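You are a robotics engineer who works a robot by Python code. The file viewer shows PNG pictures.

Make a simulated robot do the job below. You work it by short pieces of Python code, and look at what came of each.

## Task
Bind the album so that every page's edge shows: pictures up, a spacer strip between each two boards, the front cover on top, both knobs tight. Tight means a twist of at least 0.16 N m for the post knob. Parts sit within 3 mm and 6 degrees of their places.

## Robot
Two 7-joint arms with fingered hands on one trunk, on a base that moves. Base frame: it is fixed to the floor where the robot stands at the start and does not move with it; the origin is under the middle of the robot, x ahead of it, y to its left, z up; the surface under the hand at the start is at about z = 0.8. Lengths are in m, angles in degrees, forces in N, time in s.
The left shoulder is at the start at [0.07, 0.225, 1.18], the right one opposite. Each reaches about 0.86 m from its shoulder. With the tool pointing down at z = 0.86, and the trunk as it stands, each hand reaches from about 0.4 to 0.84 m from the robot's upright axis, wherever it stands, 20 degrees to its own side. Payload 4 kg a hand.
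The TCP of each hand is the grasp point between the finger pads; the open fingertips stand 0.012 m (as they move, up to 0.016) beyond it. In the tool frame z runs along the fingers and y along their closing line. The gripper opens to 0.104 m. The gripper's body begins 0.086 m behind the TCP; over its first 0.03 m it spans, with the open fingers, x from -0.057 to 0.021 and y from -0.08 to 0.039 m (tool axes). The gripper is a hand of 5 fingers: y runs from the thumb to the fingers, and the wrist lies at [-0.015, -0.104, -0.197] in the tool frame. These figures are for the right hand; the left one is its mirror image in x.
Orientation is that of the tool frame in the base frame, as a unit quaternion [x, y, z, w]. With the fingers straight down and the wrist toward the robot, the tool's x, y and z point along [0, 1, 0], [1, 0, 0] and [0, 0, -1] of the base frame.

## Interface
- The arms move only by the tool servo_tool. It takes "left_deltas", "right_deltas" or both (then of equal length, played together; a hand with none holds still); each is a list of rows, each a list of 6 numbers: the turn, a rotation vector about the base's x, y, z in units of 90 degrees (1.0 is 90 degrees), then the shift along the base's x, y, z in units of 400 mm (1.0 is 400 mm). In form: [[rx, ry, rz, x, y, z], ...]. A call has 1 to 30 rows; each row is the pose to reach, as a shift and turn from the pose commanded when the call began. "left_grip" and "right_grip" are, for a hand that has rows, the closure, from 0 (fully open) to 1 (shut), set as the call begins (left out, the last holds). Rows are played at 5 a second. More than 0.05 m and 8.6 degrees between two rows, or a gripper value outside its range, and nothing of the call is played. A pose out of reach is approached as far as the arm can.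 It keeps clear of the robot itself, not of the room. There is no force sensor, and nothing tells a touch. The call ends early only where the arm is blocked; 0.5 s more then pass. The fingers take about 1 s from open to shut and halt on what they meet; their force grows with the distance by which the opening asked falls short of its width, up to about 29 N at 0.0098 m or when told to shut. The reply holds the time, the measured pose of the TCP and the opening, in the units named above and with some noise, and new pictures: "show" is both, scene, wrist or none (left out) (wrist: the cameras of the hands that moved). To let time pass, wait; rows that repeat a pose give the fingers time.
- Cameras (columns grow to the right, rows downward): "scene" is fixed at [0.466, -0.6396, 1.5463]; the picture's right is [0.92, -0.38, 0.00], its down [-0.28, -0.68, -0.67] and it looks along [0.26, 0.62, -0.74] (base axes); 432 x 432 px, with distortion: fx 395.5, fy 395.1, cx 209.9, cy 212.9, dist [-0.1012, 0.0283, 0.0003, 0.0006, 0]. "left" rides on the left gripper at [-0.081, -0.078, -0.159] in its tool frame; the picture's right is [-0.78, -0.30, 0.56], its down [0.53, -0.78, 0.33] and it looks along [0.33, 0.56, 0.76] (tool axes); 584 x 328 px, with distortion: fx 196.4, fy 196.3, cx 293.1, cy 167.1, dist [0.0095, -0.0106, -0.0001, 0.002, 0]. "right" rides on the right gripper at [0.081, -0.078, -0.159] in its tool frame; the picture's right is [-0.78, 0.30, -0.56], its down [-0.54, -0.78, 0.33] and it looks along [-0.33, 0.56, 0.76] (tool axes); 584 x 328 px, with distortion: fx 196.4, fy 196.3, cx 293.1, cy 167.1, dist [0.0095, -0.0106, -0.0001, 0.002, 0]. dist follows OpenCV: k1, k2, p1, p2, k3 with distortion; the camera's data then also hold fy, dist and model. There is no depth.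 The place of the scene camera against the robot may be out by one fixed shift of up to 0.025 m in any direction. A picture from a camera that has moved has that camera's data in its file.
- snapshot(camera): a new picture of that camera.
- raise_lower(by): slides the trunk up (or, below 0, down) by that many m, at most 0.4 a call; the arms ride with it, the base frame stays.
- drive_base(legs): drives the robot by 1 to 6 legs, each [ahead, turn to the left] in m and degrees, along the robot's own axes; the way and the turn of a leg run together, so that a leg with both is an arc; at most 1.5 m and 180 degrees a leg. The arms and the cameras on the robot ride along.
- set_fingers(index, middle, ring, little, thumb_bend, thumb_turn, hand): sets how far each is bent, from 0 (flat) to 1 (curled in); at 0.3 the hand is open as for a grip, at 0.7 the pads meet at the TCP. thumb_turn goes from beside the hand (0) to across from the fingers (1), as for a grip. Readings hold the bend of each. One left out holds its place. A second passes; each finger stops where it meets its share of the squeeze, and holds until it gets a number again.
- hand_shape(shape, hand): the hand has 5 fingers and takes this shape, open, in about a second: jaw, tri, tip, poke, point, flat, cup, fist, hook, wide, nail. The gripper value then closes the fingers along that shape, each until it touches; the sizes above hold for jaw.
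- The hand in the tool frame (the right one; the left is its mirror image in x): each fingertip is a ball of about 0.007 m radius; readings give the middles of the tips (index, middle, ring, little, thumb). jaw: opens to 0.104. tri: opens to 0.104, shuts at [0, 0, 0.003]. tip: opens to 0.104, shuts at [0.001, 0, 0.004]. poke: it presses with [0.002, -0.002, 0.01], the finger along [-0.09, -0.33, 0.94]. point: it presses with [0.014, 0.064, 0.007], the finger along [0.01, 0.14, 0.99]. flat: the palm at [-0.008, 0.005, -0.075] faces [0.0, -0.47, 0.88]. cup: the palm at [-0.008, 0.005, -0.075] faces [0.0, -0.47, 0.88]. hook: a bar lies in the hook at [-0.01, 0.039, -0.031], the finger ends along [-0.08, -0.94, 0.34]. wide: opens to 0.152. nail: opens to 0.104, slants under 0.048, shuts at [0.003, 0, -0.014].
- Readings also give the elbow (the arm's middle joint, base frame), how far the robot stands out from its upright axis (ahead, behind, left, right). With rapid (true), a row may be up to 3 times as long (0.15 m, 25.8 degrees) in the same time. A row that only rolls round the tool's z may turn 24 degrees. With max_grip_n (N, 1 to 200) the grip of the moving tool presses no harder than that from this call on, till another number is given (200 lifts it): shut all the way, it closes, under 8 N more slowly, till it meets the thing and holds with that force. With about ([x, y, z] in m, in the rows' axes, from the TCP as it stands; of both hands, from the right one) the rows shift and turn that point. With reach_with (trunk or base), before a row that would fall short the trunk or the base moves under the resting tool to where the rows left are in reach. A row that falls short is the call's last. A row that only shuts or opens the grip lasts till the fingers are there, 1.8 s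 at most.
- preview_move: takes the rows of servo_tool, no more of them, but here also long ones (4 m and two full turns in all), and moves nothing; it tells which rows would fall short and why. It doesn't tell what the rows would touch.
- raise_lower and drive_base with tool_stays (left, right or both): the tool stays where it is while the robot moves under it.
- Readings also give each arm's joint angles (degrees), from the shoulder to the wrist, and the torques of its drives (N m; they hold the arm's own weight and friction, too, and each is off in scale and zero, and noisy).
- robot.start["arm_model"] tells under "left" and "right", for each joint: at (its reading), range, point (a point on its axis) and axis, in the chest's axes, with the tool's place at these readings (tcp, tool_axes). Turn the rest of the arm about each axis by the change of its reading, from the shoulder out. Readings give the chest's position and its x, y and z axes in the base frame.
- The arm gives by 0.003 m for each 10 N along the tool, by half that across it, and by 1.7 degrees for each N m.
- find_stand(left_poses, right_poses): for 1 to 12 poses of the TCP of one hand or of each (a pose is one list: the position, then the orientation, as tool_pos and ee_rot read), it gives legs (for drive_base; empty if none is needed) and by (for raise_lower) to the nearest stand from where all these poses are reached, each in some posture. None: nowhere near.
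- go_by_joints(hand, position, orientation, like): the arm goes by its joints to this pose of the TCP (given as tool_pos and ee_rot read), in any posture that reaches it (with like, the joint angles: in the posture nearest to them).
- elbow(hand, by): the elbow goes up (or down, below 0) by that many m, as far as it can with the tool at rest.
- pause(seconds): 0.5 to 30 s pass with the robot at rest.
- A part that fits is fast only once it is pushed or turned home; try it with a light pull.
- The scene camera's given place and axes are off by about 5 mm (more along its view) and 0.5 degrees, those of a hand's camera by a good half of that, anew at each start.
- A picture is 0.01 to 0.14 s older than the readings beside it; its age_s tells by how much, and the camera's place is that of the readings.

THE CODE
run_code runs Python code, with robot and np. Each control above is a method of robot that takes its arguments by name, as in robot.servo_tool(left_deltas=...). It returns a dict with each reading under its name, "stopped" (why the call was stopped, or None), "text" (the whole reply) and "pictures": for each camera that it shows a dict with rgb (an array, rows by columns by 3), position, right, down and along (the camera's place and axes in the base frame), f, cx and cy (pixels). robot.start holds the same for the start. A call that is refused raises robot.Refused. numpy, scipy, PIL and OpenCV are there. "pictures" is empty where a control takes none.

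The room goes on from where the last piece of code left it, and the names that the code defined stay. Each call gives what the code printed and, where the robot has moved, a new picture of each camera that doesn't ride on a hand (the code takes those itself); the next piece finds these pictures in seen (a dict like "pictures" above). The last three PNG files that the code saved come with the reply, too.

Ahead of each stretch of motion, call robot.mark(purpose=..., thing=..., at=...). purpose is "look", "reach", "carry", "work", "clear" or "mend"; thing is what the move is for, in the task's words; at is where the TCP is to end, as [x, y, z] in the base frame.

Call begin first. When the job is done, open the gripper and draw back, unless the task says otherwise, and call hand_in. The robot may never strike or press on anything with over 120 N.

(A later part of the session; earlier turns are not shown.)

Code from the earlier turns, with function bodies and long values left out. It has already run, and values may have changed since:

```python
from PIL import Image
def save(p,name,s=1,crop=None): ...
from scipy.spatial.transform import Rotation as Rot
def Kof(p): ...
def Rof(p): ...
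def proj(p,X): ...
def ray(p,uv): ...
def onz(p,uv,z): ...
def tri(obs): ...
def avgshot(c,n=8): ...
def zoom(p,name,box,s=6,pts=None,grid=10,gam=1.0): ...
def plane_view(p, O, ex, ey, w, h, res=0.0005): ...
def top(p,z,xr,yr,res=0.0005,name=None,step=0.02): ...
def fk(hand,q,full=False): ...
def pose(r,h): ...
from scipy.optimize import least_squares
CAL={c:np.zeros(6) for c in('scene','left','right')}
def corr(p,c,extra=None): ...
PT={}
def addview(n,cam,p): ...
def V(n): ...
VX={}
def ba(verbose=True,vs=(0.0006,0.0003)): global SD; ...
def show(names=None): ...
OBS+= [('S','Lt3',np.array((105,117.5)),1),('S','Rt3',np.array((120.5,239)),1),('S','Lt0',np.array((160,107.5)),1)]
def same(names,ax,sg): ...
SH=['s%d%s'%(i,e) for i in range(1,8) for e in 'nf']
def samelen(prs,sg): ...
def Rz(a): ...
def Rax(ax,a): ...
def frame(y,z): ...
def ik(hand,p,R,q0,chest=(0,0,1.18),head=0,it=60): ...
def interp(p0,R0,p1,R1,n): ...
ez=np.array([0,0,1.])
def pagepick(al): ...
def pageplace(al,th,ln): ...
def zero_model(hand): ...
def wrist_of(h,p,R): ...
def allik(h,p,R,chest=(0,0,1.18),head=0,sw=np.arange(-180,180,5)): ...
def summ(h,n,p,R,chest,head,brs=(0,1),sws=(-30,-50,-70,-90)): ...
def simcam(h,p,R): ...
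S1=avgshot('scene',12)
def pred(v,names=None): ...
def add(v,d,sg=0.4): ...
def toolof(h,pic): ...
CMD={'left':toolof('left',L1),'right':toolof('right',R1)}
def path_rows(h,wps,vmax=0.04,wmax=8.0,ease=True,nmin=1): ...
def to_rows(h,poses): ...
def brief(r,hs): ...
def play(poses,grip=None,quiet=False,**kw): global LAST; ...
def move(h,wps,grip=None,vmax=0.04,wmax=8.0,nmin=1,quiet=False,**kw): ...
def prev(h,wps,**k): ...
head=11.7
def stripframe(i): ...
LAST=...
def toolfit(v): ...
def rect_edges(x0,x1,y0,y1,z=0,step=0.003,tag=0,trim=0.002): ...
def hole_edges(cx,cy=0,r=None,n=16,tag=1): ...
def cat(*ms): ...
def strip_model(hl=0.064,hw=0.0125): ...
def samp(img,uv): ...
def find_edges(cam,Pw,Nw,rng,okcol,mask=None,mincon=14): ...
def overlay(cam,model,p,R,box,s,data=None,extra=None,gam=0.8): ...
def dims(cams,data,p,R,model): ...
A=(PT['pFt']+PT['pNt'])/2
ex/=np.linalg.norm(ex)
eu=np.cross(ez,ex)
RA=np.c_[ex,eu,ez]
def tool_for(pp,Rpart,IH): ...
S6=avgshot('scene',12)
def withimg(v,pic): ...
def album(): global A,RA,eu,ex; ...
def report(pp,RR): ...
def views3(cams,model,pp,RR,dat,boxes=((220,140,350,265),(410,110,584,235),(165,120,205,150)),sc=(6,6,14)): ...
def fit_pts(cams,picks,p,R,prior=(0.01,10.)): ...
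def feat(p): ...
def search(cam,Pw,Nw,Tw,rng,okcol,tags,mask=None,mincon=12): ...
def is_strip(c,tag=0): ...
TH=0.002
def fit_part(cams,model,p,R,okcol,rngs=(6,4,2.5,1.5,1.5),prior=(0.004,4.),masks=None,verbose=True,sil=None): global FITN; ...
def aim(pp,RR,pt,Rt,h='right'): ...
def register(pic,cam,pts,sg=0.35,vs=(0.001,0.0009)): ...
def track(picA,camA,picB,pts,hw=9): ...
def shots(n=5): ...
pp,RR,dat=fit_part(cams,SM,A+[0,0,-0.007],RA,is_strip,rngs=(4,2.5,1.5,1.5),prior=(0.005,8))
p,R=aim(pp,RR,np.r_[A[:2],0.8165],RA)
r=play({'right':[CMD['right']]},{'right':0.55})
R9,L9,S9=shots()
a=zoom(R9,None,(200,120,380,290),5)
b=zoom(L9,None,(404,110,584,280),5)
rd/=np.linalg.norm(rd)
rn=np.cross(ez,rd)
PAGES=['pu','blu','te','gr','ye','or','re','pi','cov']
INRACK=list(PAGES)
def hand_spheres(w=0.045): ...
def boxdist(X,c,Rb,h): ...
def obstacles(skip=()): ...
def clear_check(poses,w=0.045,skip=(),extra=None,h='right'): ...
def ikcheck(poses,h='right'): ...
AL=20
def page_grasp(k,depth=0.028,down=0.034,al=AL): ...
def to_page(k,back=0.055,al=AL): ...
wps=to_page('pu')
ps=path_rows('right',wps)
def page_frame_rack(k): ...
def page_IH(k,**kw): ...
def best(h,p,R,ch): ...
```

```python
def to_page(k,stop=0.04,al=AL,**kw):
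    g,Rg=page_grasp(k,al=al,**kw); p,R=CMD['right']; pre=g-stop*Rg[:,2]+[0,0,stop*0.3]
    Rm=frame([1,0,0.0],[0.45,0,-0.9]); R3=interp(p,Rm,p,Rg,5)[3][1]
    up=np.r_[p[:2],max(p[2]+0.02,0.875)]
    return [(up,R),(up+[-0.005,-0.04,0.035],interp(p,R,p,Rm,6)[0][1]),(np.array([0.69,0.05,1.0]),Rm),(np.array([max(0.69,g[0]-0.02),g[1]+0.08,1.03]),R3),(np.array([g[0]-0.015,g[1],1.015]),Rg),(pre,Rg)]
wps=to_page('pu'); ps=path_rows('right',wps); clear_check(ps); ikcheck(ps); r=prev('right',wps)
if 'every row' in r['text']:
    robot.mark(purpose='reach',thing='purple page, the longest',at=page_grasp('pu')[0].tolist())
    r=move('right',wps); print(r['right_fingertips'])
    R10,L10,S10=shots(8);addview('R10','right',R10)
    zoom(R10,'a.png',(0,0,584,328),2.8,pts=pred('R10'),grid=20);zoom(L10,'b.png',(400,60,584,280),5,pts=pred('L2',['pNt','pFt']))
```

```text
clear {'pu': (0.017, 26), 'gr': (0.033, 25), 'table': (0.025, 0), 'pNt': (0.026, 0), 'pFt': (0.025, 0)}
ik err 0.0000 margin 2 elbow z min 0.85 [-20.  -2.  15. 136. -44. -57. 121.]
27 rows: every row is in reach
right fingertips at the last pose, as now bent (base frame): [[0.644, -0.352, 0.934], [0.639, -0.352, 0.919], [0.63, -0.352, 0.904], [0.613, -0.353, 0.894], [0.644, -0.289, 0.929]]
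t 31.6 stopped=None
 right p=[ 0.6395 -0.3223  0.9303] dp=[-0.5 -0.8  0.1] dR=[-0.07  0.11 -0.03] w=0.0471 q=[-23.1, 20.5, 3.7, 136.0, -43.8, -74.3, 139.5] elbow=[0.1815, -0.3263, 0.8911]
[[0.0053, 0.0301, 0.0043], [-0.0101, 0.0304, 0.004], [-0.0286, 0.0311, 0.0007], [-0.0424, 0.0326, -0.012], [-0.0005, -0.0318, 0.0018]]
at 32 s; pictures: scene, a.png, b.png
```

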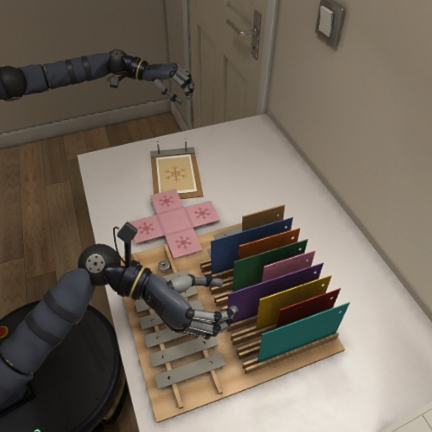

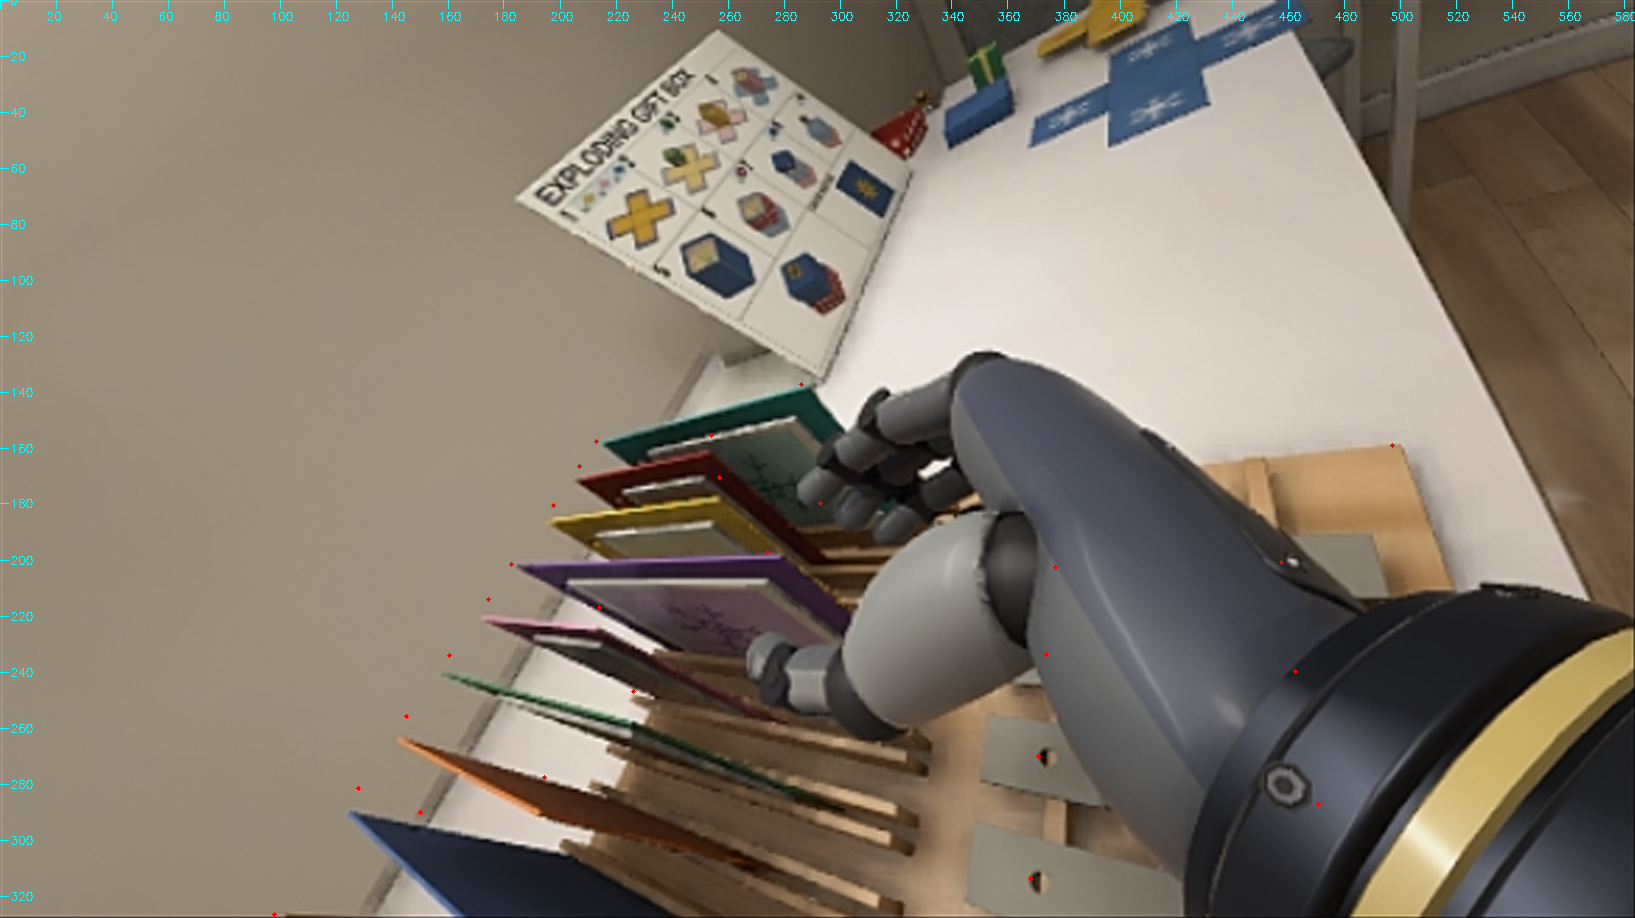

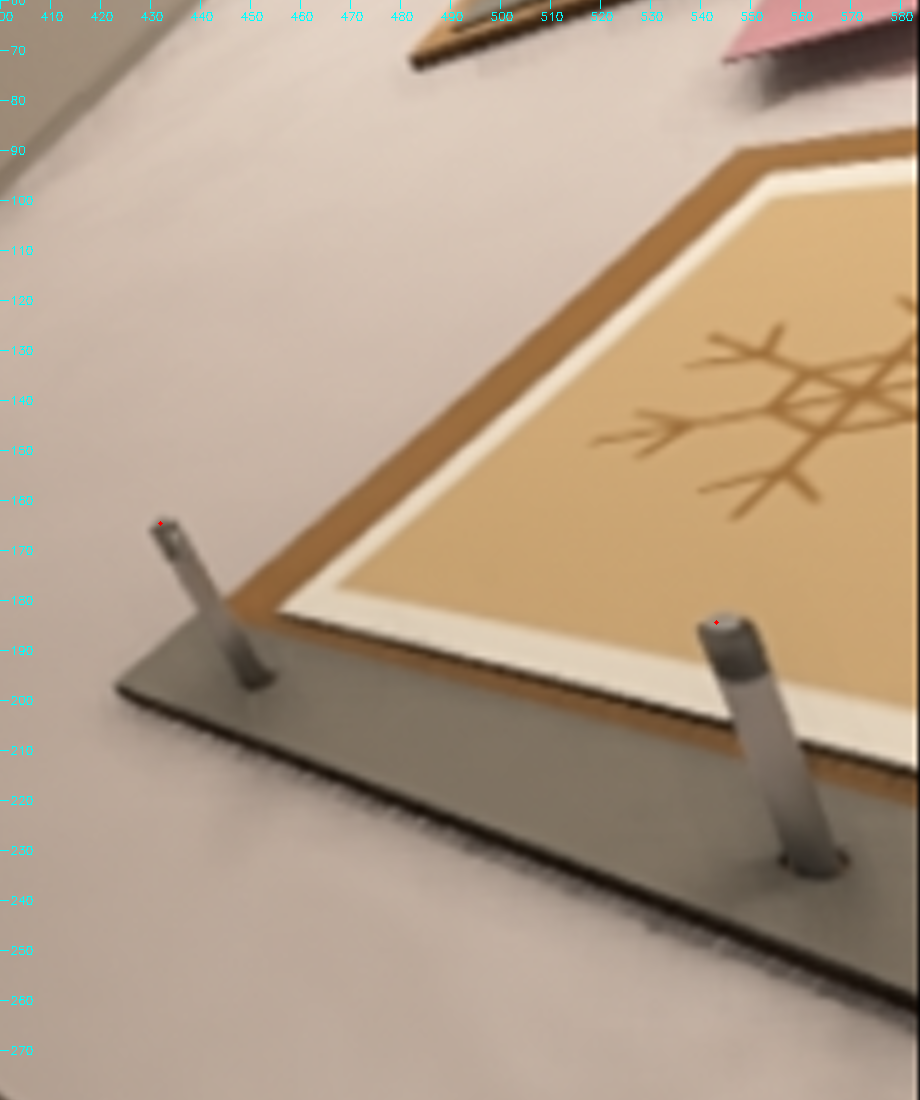

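```python
zoom(R10,'a.png',(110,120,340,328),6,pts=pred('R10'))
zoom(S10,'b.png',(200,195,360,370),7,pts=pred('S'))
a=zoom(S1,None,(200,195,360,370),4,pts=pred('S'));b=zoom(S6,None,(200,195,360,370),4,pts=pred('S'));Image.fromarray(np.hstack([a,b])).save('c.png')
```

```text
at 32 s; pictures: a.png, b.png, c.png
```

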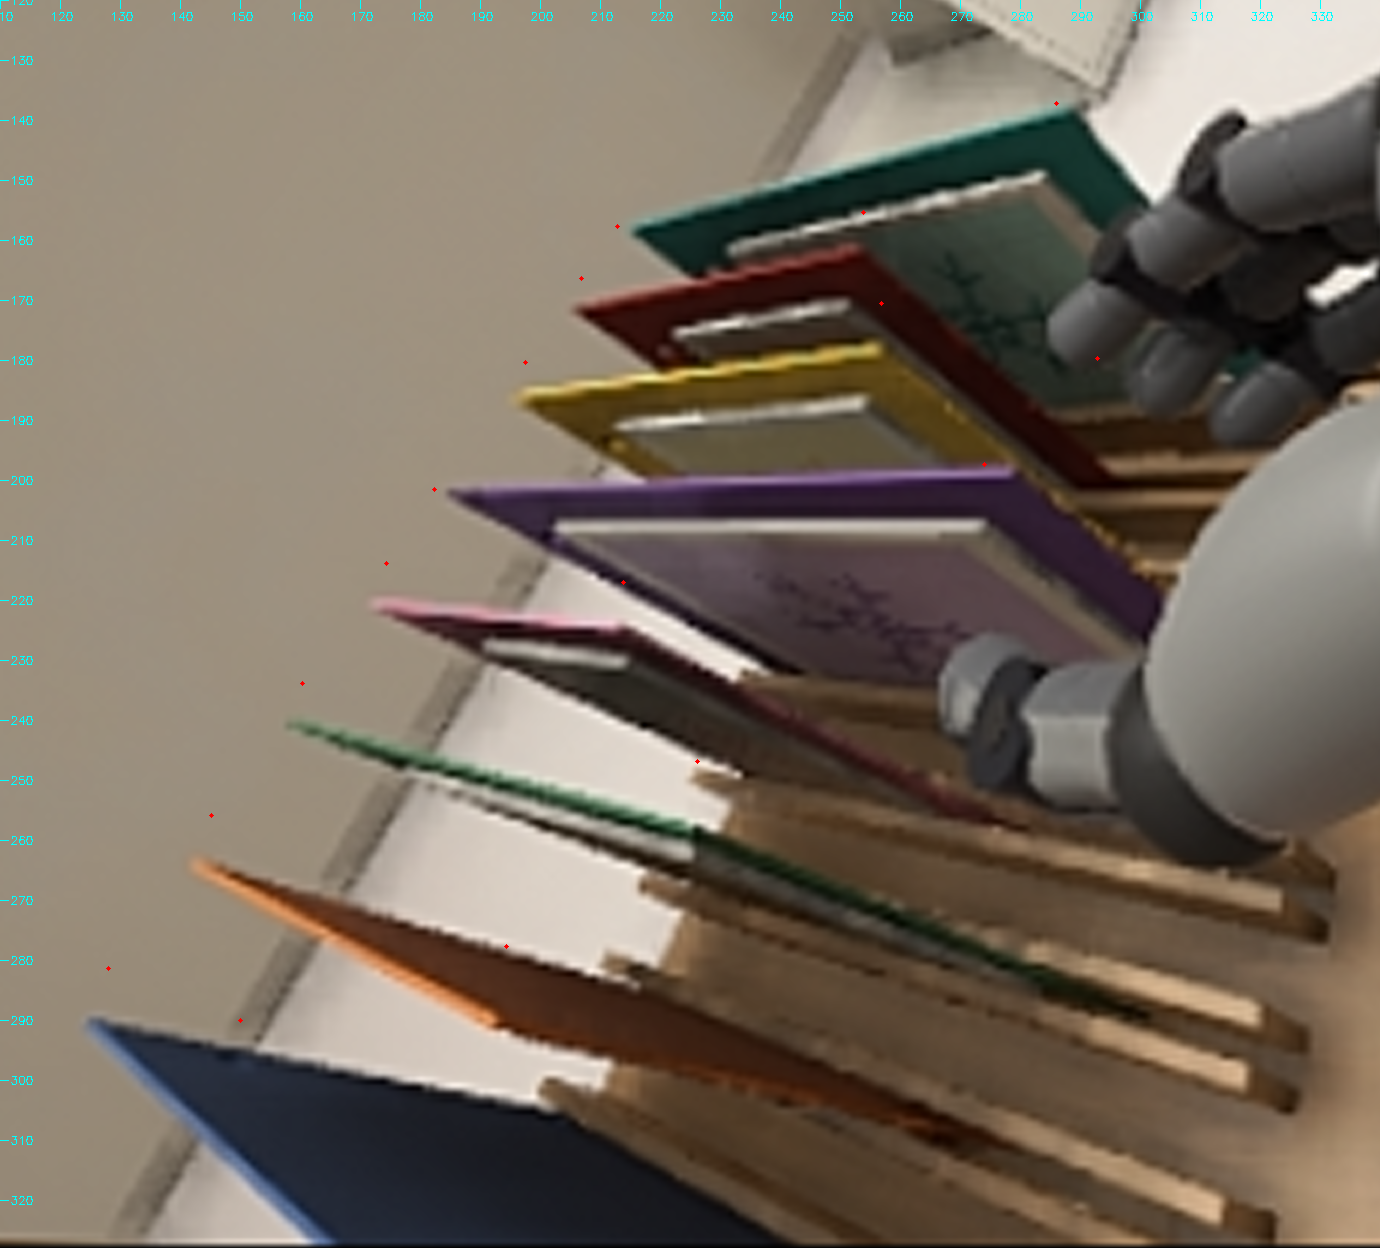

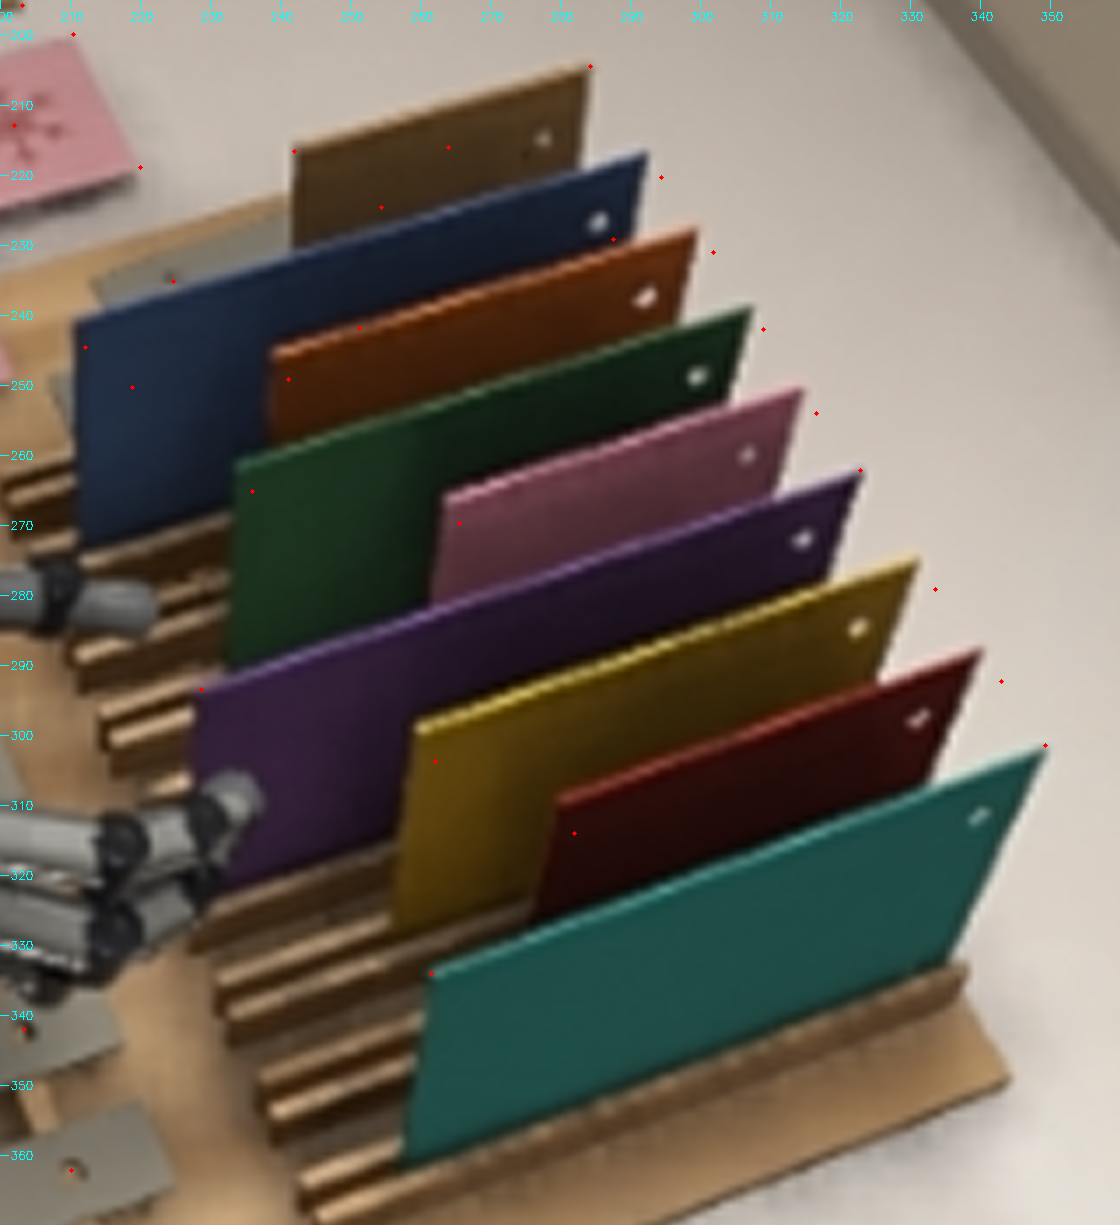

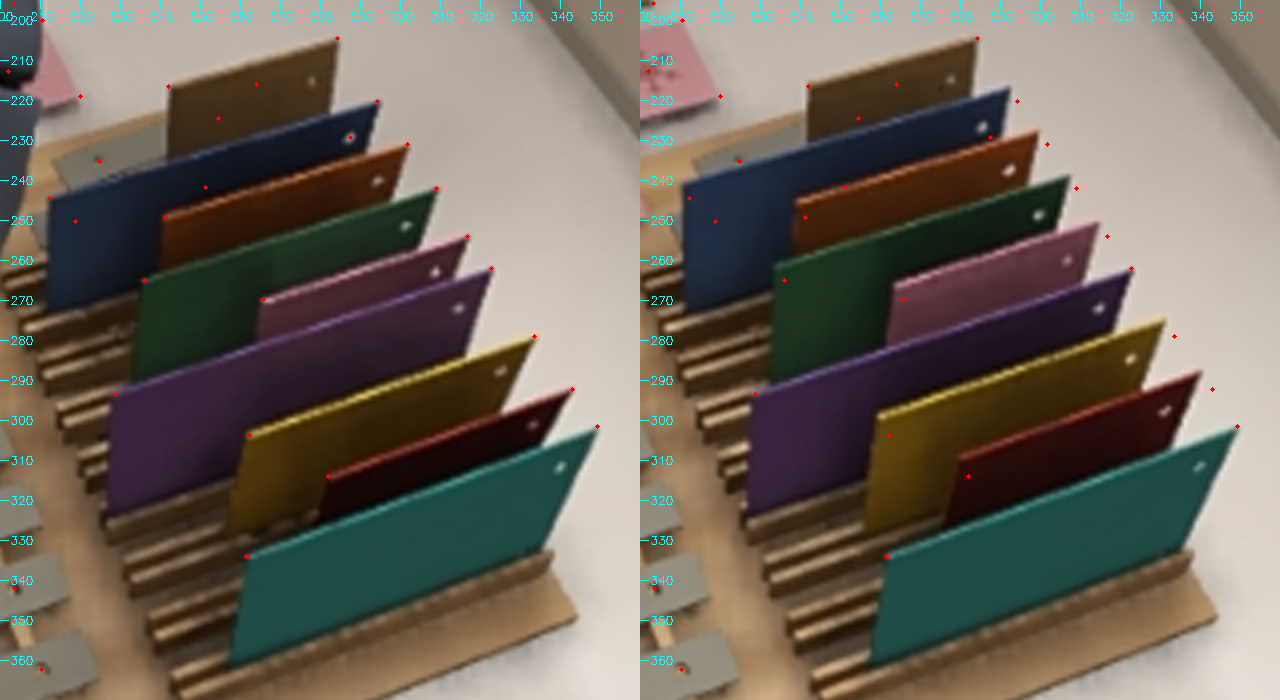

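```python
add('R10',dict(tNR=(499.5,158.8),s2n=(0,0)));OBS[:]=[o for o in OBS if not(o[0]=='R10' and o[1]=='s2n')]
add('R10',dict(s3f=(371.4,314.8),s4f=(373.6,270.4)))
add('R10',dict(puTF=(184,202),puTN=(278.6,198),teTF=(215,158.2),teTN=(288.8,137.8)),0.6)
ba(True,vs=(0.0012,0.0008));album()
Sv=V('S');Rv=V('R10')
new={'bluTF':((292.6,216.6),(124.4,289.8)),'bluTN':((210.5,240.8),None),'orTF':((299.7,227.3),(141.8,263.2)),'orTN':((238.7,245),(192.6,290.6)),'grTF':((307.4,238.6),(157.6,240.2)),'grTN':((233.3,260.6),(225.6,258.4)),
 'piTF':((314.8,250.2),(171.8,220.4)),'piTN':((263.2,265.6),(214.6,224.6)),'yeTF':((331.3,274.6),(195,186)),'yeTN':((259.3,298.4),(256.4,177.4)),'reTF':((340.4,287.6),(205.8,171.4)),'reTN':((279.3,308.7),(253,161))}
PG={k:PT[k].copy() for k in PT if 'T' in k}
for k,(a,b) in new.items():
    PG[k]=tri([(Sv,np.array(a)),(Rv,np.array(b))])[0] if b else onz(Sv,a,PT[k][2])[0]
for k in PAGES: print(k,PG[k+'TN'],PG[k+'TF'],round(float(np.linalg.norm(PG[k+'TF']-PG[k+'TN'])),4))
def page_grasp(k,depth=0.028,down=0.036,al=AL,lean=2.0):
    z=np.cos(np.radians(al))*rd-np.sin(np.radians(al))*ez; Lr=Rax(rd,-lean)
    return PG[k+'TN']+Lr@(depth*rd-down*ez+0.001*rn),Lr@frame(-rn,z)
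def obstacles(skip=(),_o=obstacles):
    B=_o(skip)
    for k in INRACK:
        if k in B: B[k]=((PG[k+'TN']+PG[k+'TF'])/2-[0,0.002,0.065],)+B[k][1:]
    return B
g,Rg=page_grasp('pu');print(g,Rg)
clear_check(path_rows('right',[(g,Rg)]),skip=('pu',))
r=move('right',[(g,Rg)],grip=0.68,vmax=0.02);print(r['right_fingertips'])
R11=avgshot('right',6);S11=avgshot('scene',4)
a=zoom(R11,None,(170,120,400,290),5);b=zoom(S11,None,(170,250,280,350),8.5);Image.fromarray(np.hstack([a,b])).save('a.png')
```

```text
cost 1030.5749267145547 n 432
scene [ 0.51 -0.17  0.1 ] [11.8 -6.1  5.5] sd [0.11 0.15 0.14] [2.5 1.9 1.7]
left [ 0.31 -0.13  0.27] [-2.5  5.1  5. ] sd [0.12 0.11 0.08] [0.9 0.9 1. ]
right [ 0.29 -0.49  0.14] [-1.   2.9  6.6] sd [0.1  0.08 0.08] [0.7 0.7 0.9]
  big S s3f [0.29 1.03]
  big S tNR [-2.05 -1.92]
  big R0 tNR [-2.39  0.4 ]
  big S s4f [0.97 3.27]
  big R0 s4f [2.86 2.44]
  big S puTF [ 0.08 -2.8 ]
  big R0 puTF [-0.8  -2.43]
  big S puTN [ 0.73 -3.27]
  big R0 puTN [-2.68 -0.49]
  big R1 teTF [-1.05 -2.24]
  big R3 pFb [-1.12  0.49]
  big R10 s3f [-2.11 36.69]
  big R10 s4f [-0.22 23.72]
  big R10 puTF [ 2.28 -0.69]
pu [ 0.6502 -0.3175  0.9375] [ 0.8428 -0.3253  0.9377] 0.1928
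blu [ 0.664  -0.203   0.9377] [ 0.8462 -0.2046  0.9382] 0.1823
te [ 0.6688 -0.4107  0.9374] [ 0.8374 -0.415   0.938 ] 0.1687
gr [ 0.6883 -0.2579  0.9357] [ 0.8449 -0.2658  0.9376] 0.1568
ye [ 0.6961 -0.3499  0.9367] [ 0.8419 -0.356   0.9368] 0.1459
or [ 0.713  -0.228   0.9363] [ 0.845  -0.2354  0.9385] 0.1322
re [ 0.7187 -0.3812  0.937 ] [ 0.8413 -0.3866  0.936 ] 0.1227
pi [ 0.7346 -0.29    0.9353] [ 0.8437 -0.2956  0.9367] 0.1093
cov [ 0.7476 -0.1698  0.9376] [ 0.8451 -0.1729  0.9375] 0.0975
[ 0.6782 -0.3188  0.9015] [[ 0.343  -0.0394  0.9385]
 [ 0.0193 -0.9986 -0.049 ]
 [ 0.9391  0.0349 -0.3418]]
clear {'te': (0.038, 1), 'gr': (0.017, 1), 'ye': (0.008, 1), 'slots': (0.027, 1)}
t 32.9 stopped=None
 right p=[ 0.6776 -0.3188  0.9027] dp=[-0.6  0.   1.2] dR=[ 0.28  0.16 -0.07] w=0.0333 q=[-17.1, 20.2, 0.8, 126.2, -46.8, -71.5, 141.8] elbow=[0.2124, -0.3186, 0.879]
[[0.0061, 0.0238, 0.0037], [-0.0111, 0.0248, 0.004], [-0.0277, 0.0238, 0.0017], [-0.0417, 0.0263, -0.0117], [-0.0002, -0.0241, 0.0024]]
at 33 s; pictures: scene
```

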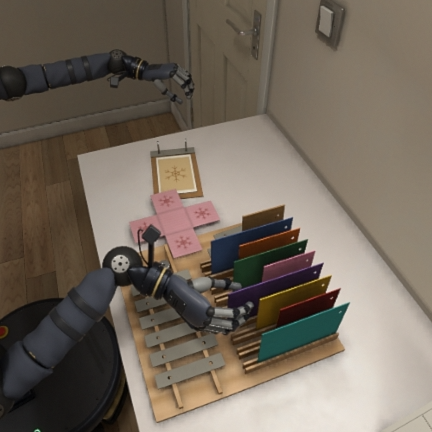

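```python
OBS[:]=[o for o in OBS if not(o[0]=='R10' and o[1] in('s3f','s4f'))]
VX['R10']=np.zeros(6);ba(False,vs=(0.0012,0.0008))
print({k:proj(V('R10'),PT[k]).round(1).tolist() for k in SH if k[-1]=='f'})
for uv in((371.4,314.8),(373.6,270.4)):
    k=min(SH,key=lambda k:np.linalg.norm(proj(V('R10'),PT[k])[0]-uv)); print(k); add('R10',{k:uv},0.6)
ba(True,vs=(0.0012,0.0008));album();print(A,ex)
Sv=V('S');Rv=V('R10')
PG={k:PT[k].copy() for k in PT if 'T' in k}
for k,(a,b) in new.items():
    PG[k]=tri([(Sv,np.array(a)),(Rv,np.array(b))])[0] if b else onz(Sv,a,PT[k][2])[0]
for k in PAGES: print(k,PG[k+'TN'],PG[k+'TF'],round(float(np.linalg.norm(PG[k+'TF']-PG[k+'TN'])),4))
print(page_grasp('pu')[0]-CMD['right'][0])
a=zoom(R11,None,(170,120,400,290),5);b=zoom(S11,None,(170,250,280,350),8.5);Image.fromarray(np.hstack([a,b])).save('b.png')
```

```text
{'s1f': [[323.4, 439.3]], 's2f': [[360.9, 436.6]], 's3f': [[366.9, 369.2]], 's4f': [[370.9, 314.2]], 's5f': [[373.6, 270.6]], 's6f': [[376.0, 234.1]], 's7f': [[379.2, 203.0]]}
s4f
s5f
cost 177.05400482537863 n 432
scene [ 0.32 -0.03  0.02] [14.  -4.   7.6] sd [0.11 0.15 0.13] [2.4 1.8 1.7]
left [ 0.35 -0.01  0.24] [-2.8  4.9  4.9] sd [0.12 0.1  0.08] [0.9 0.9 1. ]
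right [ 0.22 -0.35  0.15] [0.1 2.  7.4] sd [0.09 0.08 0.07] [0.6 0.6 0.8]
  big R0 puTN [-0.96  2.18]
[0.7292 0.2433 0.8476] [ 0.9689 -0.2473  0.    ]
pu [ 0.648  -0.3221  0.9371] [ 0.8394 -0.3293  0.9372] 0.1916
blu [ 0.6646 -0.2019  0.9372] [ 0.8439 -0.2094  0.9378] 0.1794
te [ 0.667  -0.4118  0.9371] [ 0.8354 -0.4186  0.937 ] 0.1685
gr [ 0.685  -0.2627  0.9381] [ 0.8417 -0.27    0.9377] 0.1569
ye [ 0.6932 -0.3523  0.9384] [ 0.8383 -0.3588  0.9373] 0.1453
or [ 0.7101 -0.2333  0.9377] [ 0.8422 -0.2399  0.9383] 0.1322
re [ 0.7159 -0.3831  0.9381] [ 0.8377 -0.389   0.9365] 0.122
pi [ 0.7313 -0.2939  0.9368] [ 0.8404 -0.2994  0.9369] 0.1092
cov [ 0.7483 -0.1688  0.9371] [ 0.8457 -0.1719  0.9369] 0.0975
[-0.0022 -0.0047 -0.0004]
at 33 s; pictures: none, as the robot has not moved
```

View /workdir/runs/start0/b.png

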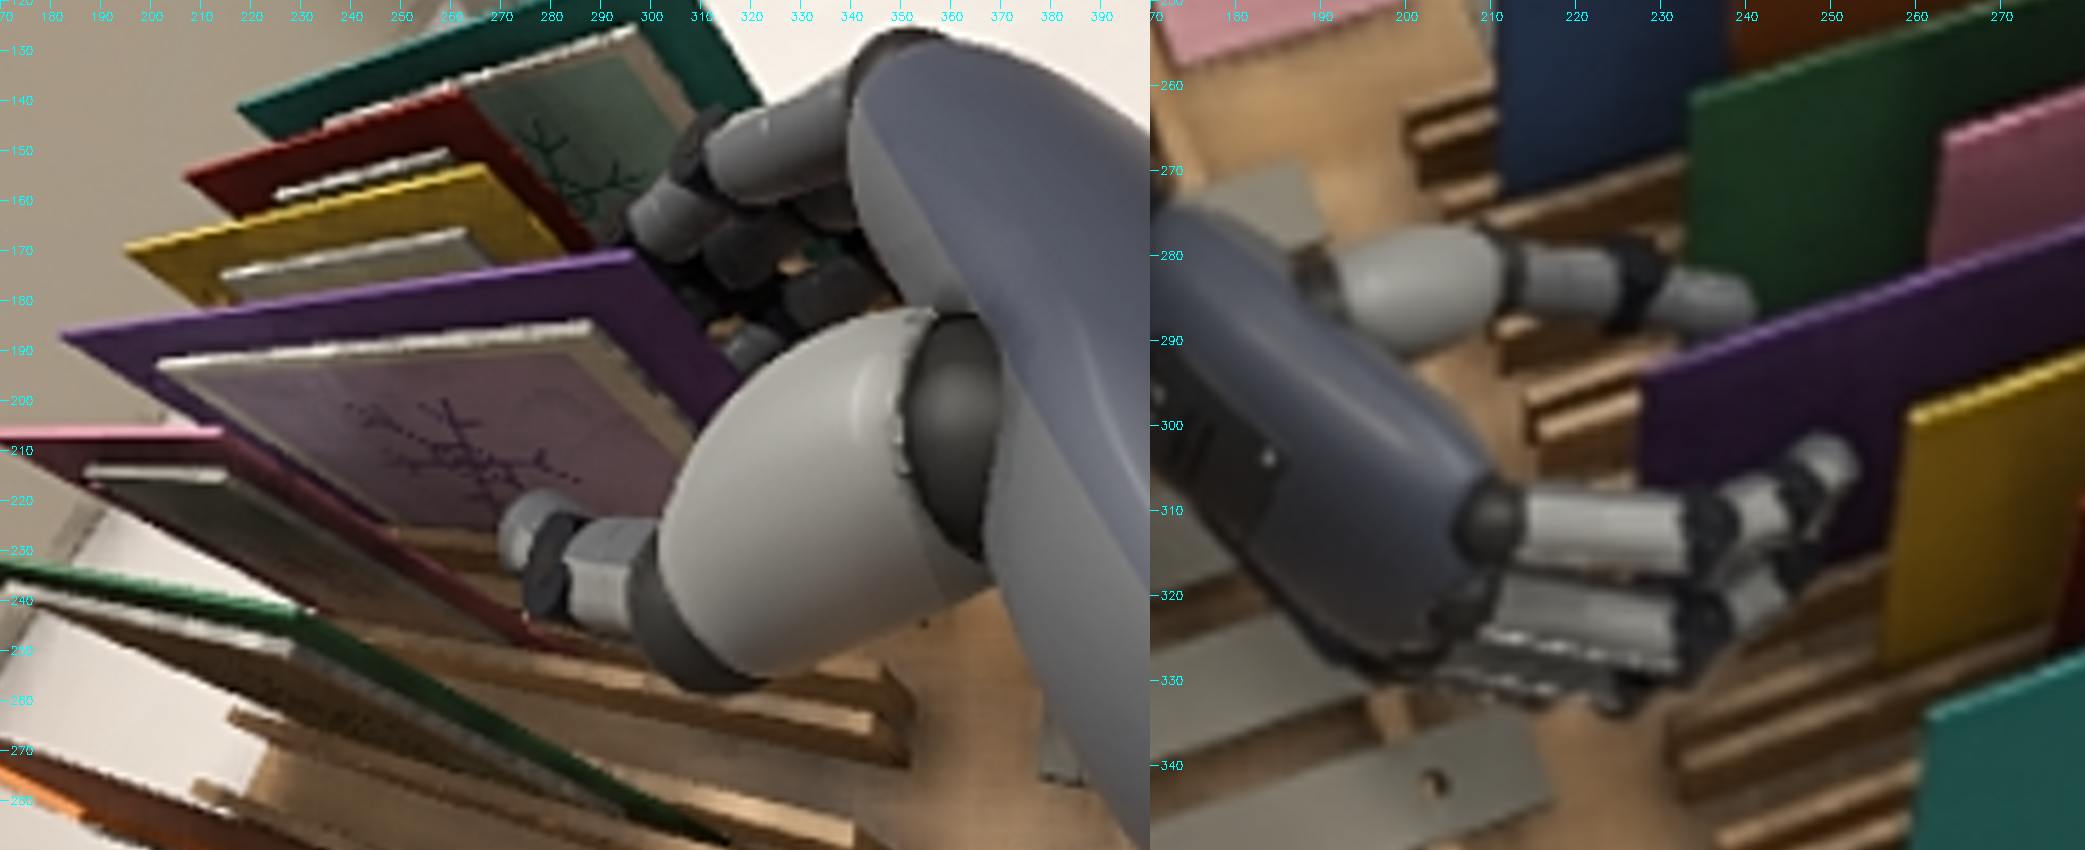

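```python
g,Rg=page_grasp('pu'); g[0]=CMD['right'][0][0]
r=move('right',[(g,Rg)],nmin=2)
r=play({'right':[CMD['right']]},{'right':1.0},max_grip_n=20);print(r['right_fingertips'],r['right_bend'])
R12=avgshot('right',6);S12=avgshot('scene',4)
a=zoom(R12,None,(170,120,380,290),5);b=zoom(S12,None,(170,250,340,350),5);Image.fromarray(np.hstack([a,np.pad(b,((0,350),(0,0),(0,0)))])).save('a.png')
for k in('bcFL','bcNL','bcFR','phFL','phNL','phFR'): print(k,RA.T@(PT[k]-A))
```

```text
t 33.5 stopped=None
 right p=[ 0.6776 -0.3252  0.9008] dp=[-0.6 -1.7 -0.3] dR=[ 0.44  0.15 -0.1 ] w=0.0339 q=[-17.6, 20.6, 1.8, 126.2, -45.9, -70.9, 141.9] elbow=[0.2102, -0.3228, 0.881]
t 35.7 stopped=None
 right p=[ 0.6769 -0.3253  0.9016] dp=[-1.3 -1.8  0.5] dR=[-0.02  0.01  0.15] w=0.0007 q=[-17.7, 20.7, 1.7, 126.1, -46.3, -70.7, 142.1] elbow=[0.2079, -0.321, 0.8791]
[[0.012, 0.0021, 0.0029], [-0.0108, 0.0035, 0.0031], [-0.0273, 0.0053, 0.0004], [-0.0419, 0.0037, -0.0129], [0.0017, -0.0097, 0.0018]] [0.71, 0.71, 0.71, 0.71, 0.67, 1.0]
bcFL [ 0.0653  0.0132 -0.0459]
bcNL [-0.0649  0.0129 -0.0457]
bcFR [ 0.0656 -0.1915 -0.046 ]
phFL [ 0.0506 -0.0189 -0.0431]
phNL [-0.0498 -0.0191 -0.0431]
phFR [ 0.0506 -0.1741 -0.043 ]
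at 36 s; pictures: scene, a.png
```

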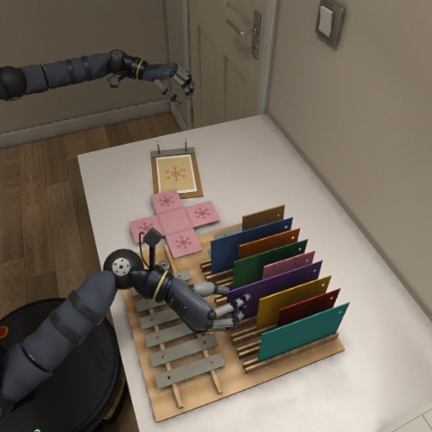

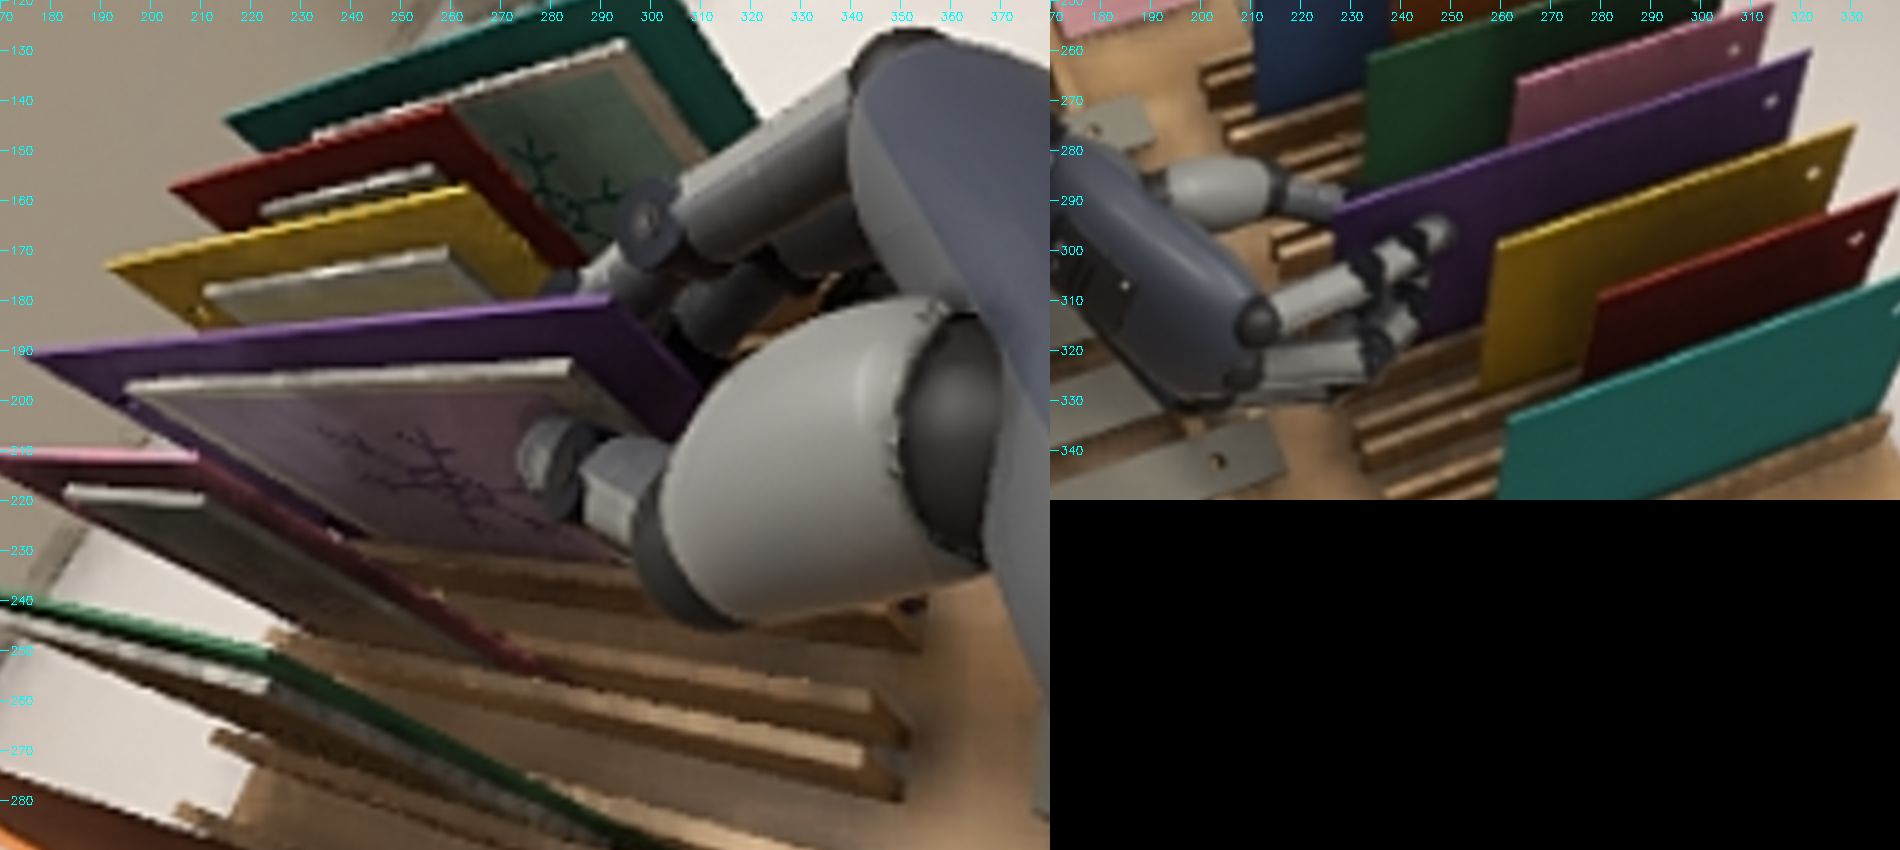

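```python
PLEN=dict(zip(PAGES,0.192-0.012*np.arange(9)))
PH=0.0026
def page_model(k):
    ln=PLEN[k]; m=[rect_edges(-0.065,0.065,0.013-ln,0.013,step=0.003),hole_edges(-0.04),hole_edges(0.04)]
    if k!='cov': m.append(rect_edges(-0.0502,0.0502,0.013-ln+0.0175,-0.019,z=PH,step=0.004,tag=2))
    return cat(*m)
PCOL=dict(pu=(70,38,95),blu=(32,48,88),te=(28,98,88),gr=(32,72,38),ye=(140,110,20),re=(110,24,18),pi=(150,80,100),cov=(120,82,45));PCOL['or']=(140,60,14)
def page_ok(k,tol=0.2):
    c0=np.array(PCOL[k],float);c0/=np.linalg.norm(c0)
    def ok(c,tag):
        n=np.linalg.norm(c)+1e-6
        if tag==2: return n>110 and c.min()/c.max()>0.62
        return n>25 and np.linalg.norm(c/n-c0)<tol
    return ok
def fit_part(cams,model,p,R,okcol,rngs=(6,4,2.5,1.5,1.5),prior=(0.004,4.),masks=None,verbose=True,sil=None,picks=()):
    Pm0,Nm,tags=model; Tm=np.cross([0,0,1.],Nm); p0,R0=np.array(p,float),R; x=np.zeros(6)
    def T(x): return p0+x[:3],Rot.from_rotvec(x[3:]).as_matrix()@R0
    for rng in rngs:
        p,R=T(x); data=[];sig=[];Ps=[]
        for j,cam in enumerate(cams):
            sc=cam['f']>300; Pm=Pm0.copy(); cl=(cam['position']-p)@R
            facing=((cl-Pm)*Nm).sum(1)>0; below=cl[2]<0
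            if below: Pm[~facing&(tags==0),2]-=TH; Pm[tags==1,2]-=TH
            elif (sil[j] if sil is not None else j!=1):
                Pm[facing&(tags==0),2]-=TH; Pm[facing&(tags==2),2]=0
            e,n,ok=search(cam,p+Pm@R.T,Nm@R.T,Tm@R.T,min(rng,3) if sc else rng,okcol,tags,None if masks is None else masks[j])
            if sc: ok&=tags!=1
            if below: ok&=tags!=2
            data.append((cam,e[ok],n[ok],ok)); sig.append(1.3 if sc else 0.5); Ps.append(Pm)
        def f(x):
            p,R=T(x); r=[((proj(cam,p+Pm[ok]@R.T)-e)*n).sum(1)/sg for (cam,e,n,ok),sg,Pm in zip(data,sig,Ps) if ok.any()]
            r+=[(proj(cams[j],p+R@np.array(m,float))[0]-uv)/0.25 for j,m,uv in picks]
            return np.concatenate(r+[x[:3]/prior[0],x[3:]/np.radians(prior[1])])
        sol=least_squares(f,x,x_scale=0.001,loss='cauchy',f_scale=max(1.0,rng/2)); x=sol.x
    p,R=T(x); sd=np.sqrt(np.diag(np.linalg.pinv(sol.jac.T@sol.jac)))
    global FITN; FITN=int((np.abs(sol.fun[:-6])<1.2).sum())
    if verbose: print('fit n',[int(d[3].sum()) for d in data],'inl',FITN,'med res px %.2f'%(np.median(np.abs(sol.fun[:-6]))*0.5),'sd mm',(sd[:3]*1000).round(2),'deg',np.degrees(sd[3:]).round(2))
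    return p,R,data
def page_frame_rack(k,lean=2.0):
    Lr=Rax(rd,-lean); return PG[k+'TN']+Lr@((PLEN[k]-0.013)*rd-0.065*ez+0.001*rn),Lr@np.c_[ez,rd,rn]
def rcam(pic): return corr(pic,CAL['right'])
def tool_of_cam(q,h='right'):
    c0=corr(simcam(h,np.zeros(3),np.eye(3)),CAL[h]); R=Rof(q).T@Rof(c0); return q['position']-R@c0['position'],R
def inhand(q,pp,RR):
    tp,tR=tool_of_cam(q); return tR.T@(pp-tp),tR.T@RR
def from_hand(q,IH):
    tp,tR=tool_of_cam(q); return tp+tR@IH[0],tR@IH[1]
PM=page_model('pu')
p0_,R0_=page_frame_rack('pu')
pp,RR,dat=fit_part([rcam(R11),withimg('S',S11)],PM,p0_,R0_,page_ok('pu'),sil=(1,1));print(pp-p0_,np.degrees(Rot.from_matrix(R0_.T@RR).as_rotvec()))
dims(None,dat[:1],pp,RR,PM)
pp,RR,dat=fit_part([rcam(R12),withimg('S',S12)],PM,pp,RR,page_ok('pu'),sil=(1,1));print(pp-p0_,np.degrees(Rot.from_matrix(R0_.T@RR).as_rotvec()))
IH=inhand(rcam(R12),pp,RR);print(IH)
robot.mark(purpose='carry',thing='purple page',at=[0.72,0.09,0.87])
p,R=CMD['right']
r=move('right',[(p+[0,-0.002,0.035],R)],vmax=0.012);print(r['right_fingertips'])
R13=avgshot('right',6);S13=avgshot('scene',4);cams=[rcam(R13),withimg('S',S13)]
pp,RR,dat=fit_part(cams,PM,*from_hand(cams[0],IH),page_ok('pu'),rngs=(10,8,6,4,2.5,1.5,1.5),prior=(0.01,8),sil=(1,1))
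IH2=inhand(cams[0],pp,RR);print(IH2,np.degrees(Rot.from_matrix(IH[1].T@IH2[1]).as_rotvec()))
Image.fromarray(np.hstack([overlay(cams[0],PM,pp,RR,(150,140,350,290),5,dat[0]),overlay(cams[1],PM,pp,RR,(190,220,360,370),5,dat[1])])).save('a.png')
```

```text
fit n [129, 89] inl 208 med res px 0.14 sd mm [0.35 0.2  0.31] deg [0.18 0.15 0.09]
[-0.0001  0.0005 -0.0031] [-0.2088  0.8268  0.0268]
{(0, (0, -1)): (2.07, 10), (0, (1, 0)): (2.46, 61), (0, (0, 1)): (0.35, 15), (1, 1): (0.31, 1), (2, (0, -1)): (0.07, 5), (2, (1, 0)): (-0.9, 21), (2, (0, 1)): (7.46, 7), (2, (-1, 0)): (6.7, 9)}
fit n [106, 82] inl 177 med res px 0.10 sd mm [0.44 0.29 0.35] deg [0.27 0.18 0.11]
[ 0.0001  0.0026 -0.0005] [-0.1952 -0.5309 -0.7549]
(array([ 0.0244, -0.0025,  0.1505]), array([[ 0.9345,  0.3559, -0.007 ],
       [-0.0093,  0.0046, -0.9999],
       [-0.3558,  0.9345,  0.0076]]))
t 37.0 stopped=None
 right p=[ 0.677  -0.3259  0.9374] dp=[-1.2 -0.4  1.3] dR=[-0.02 -0.15  0.15] w=0.0002 q=[-15.8, 22.0, 3.2, 131.0, -42.3, -74.8, 136.6] elbow=[0.2216, -0.3306, 0.8828]
[[0.0019, 0.0066, 0.004], [-0.0099, 0.0042, 0.0025], [-0.0266, 0.0033, -0.0009], [-0.0424, 0.0047, -0.0126], [0.0011, -0.0084, 0.0023]]
fit n [186, 79] inl 214 med res px 0.29 sd mm [0.39 0.14 0.26] deg [0.13 0.12 0.1 ]
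(array([ 0.016 , -0.0163,  0.1532]), array([[ 0.9383,  0.302 ,  0.1685],
       [ 0.1998, -0.0757, -0.9769],
       [-0.2822,  0.9503, -0.1314]])) [ 4.2842 12.196   3.6516]
at 37 s; pictures: scene, a.png
```

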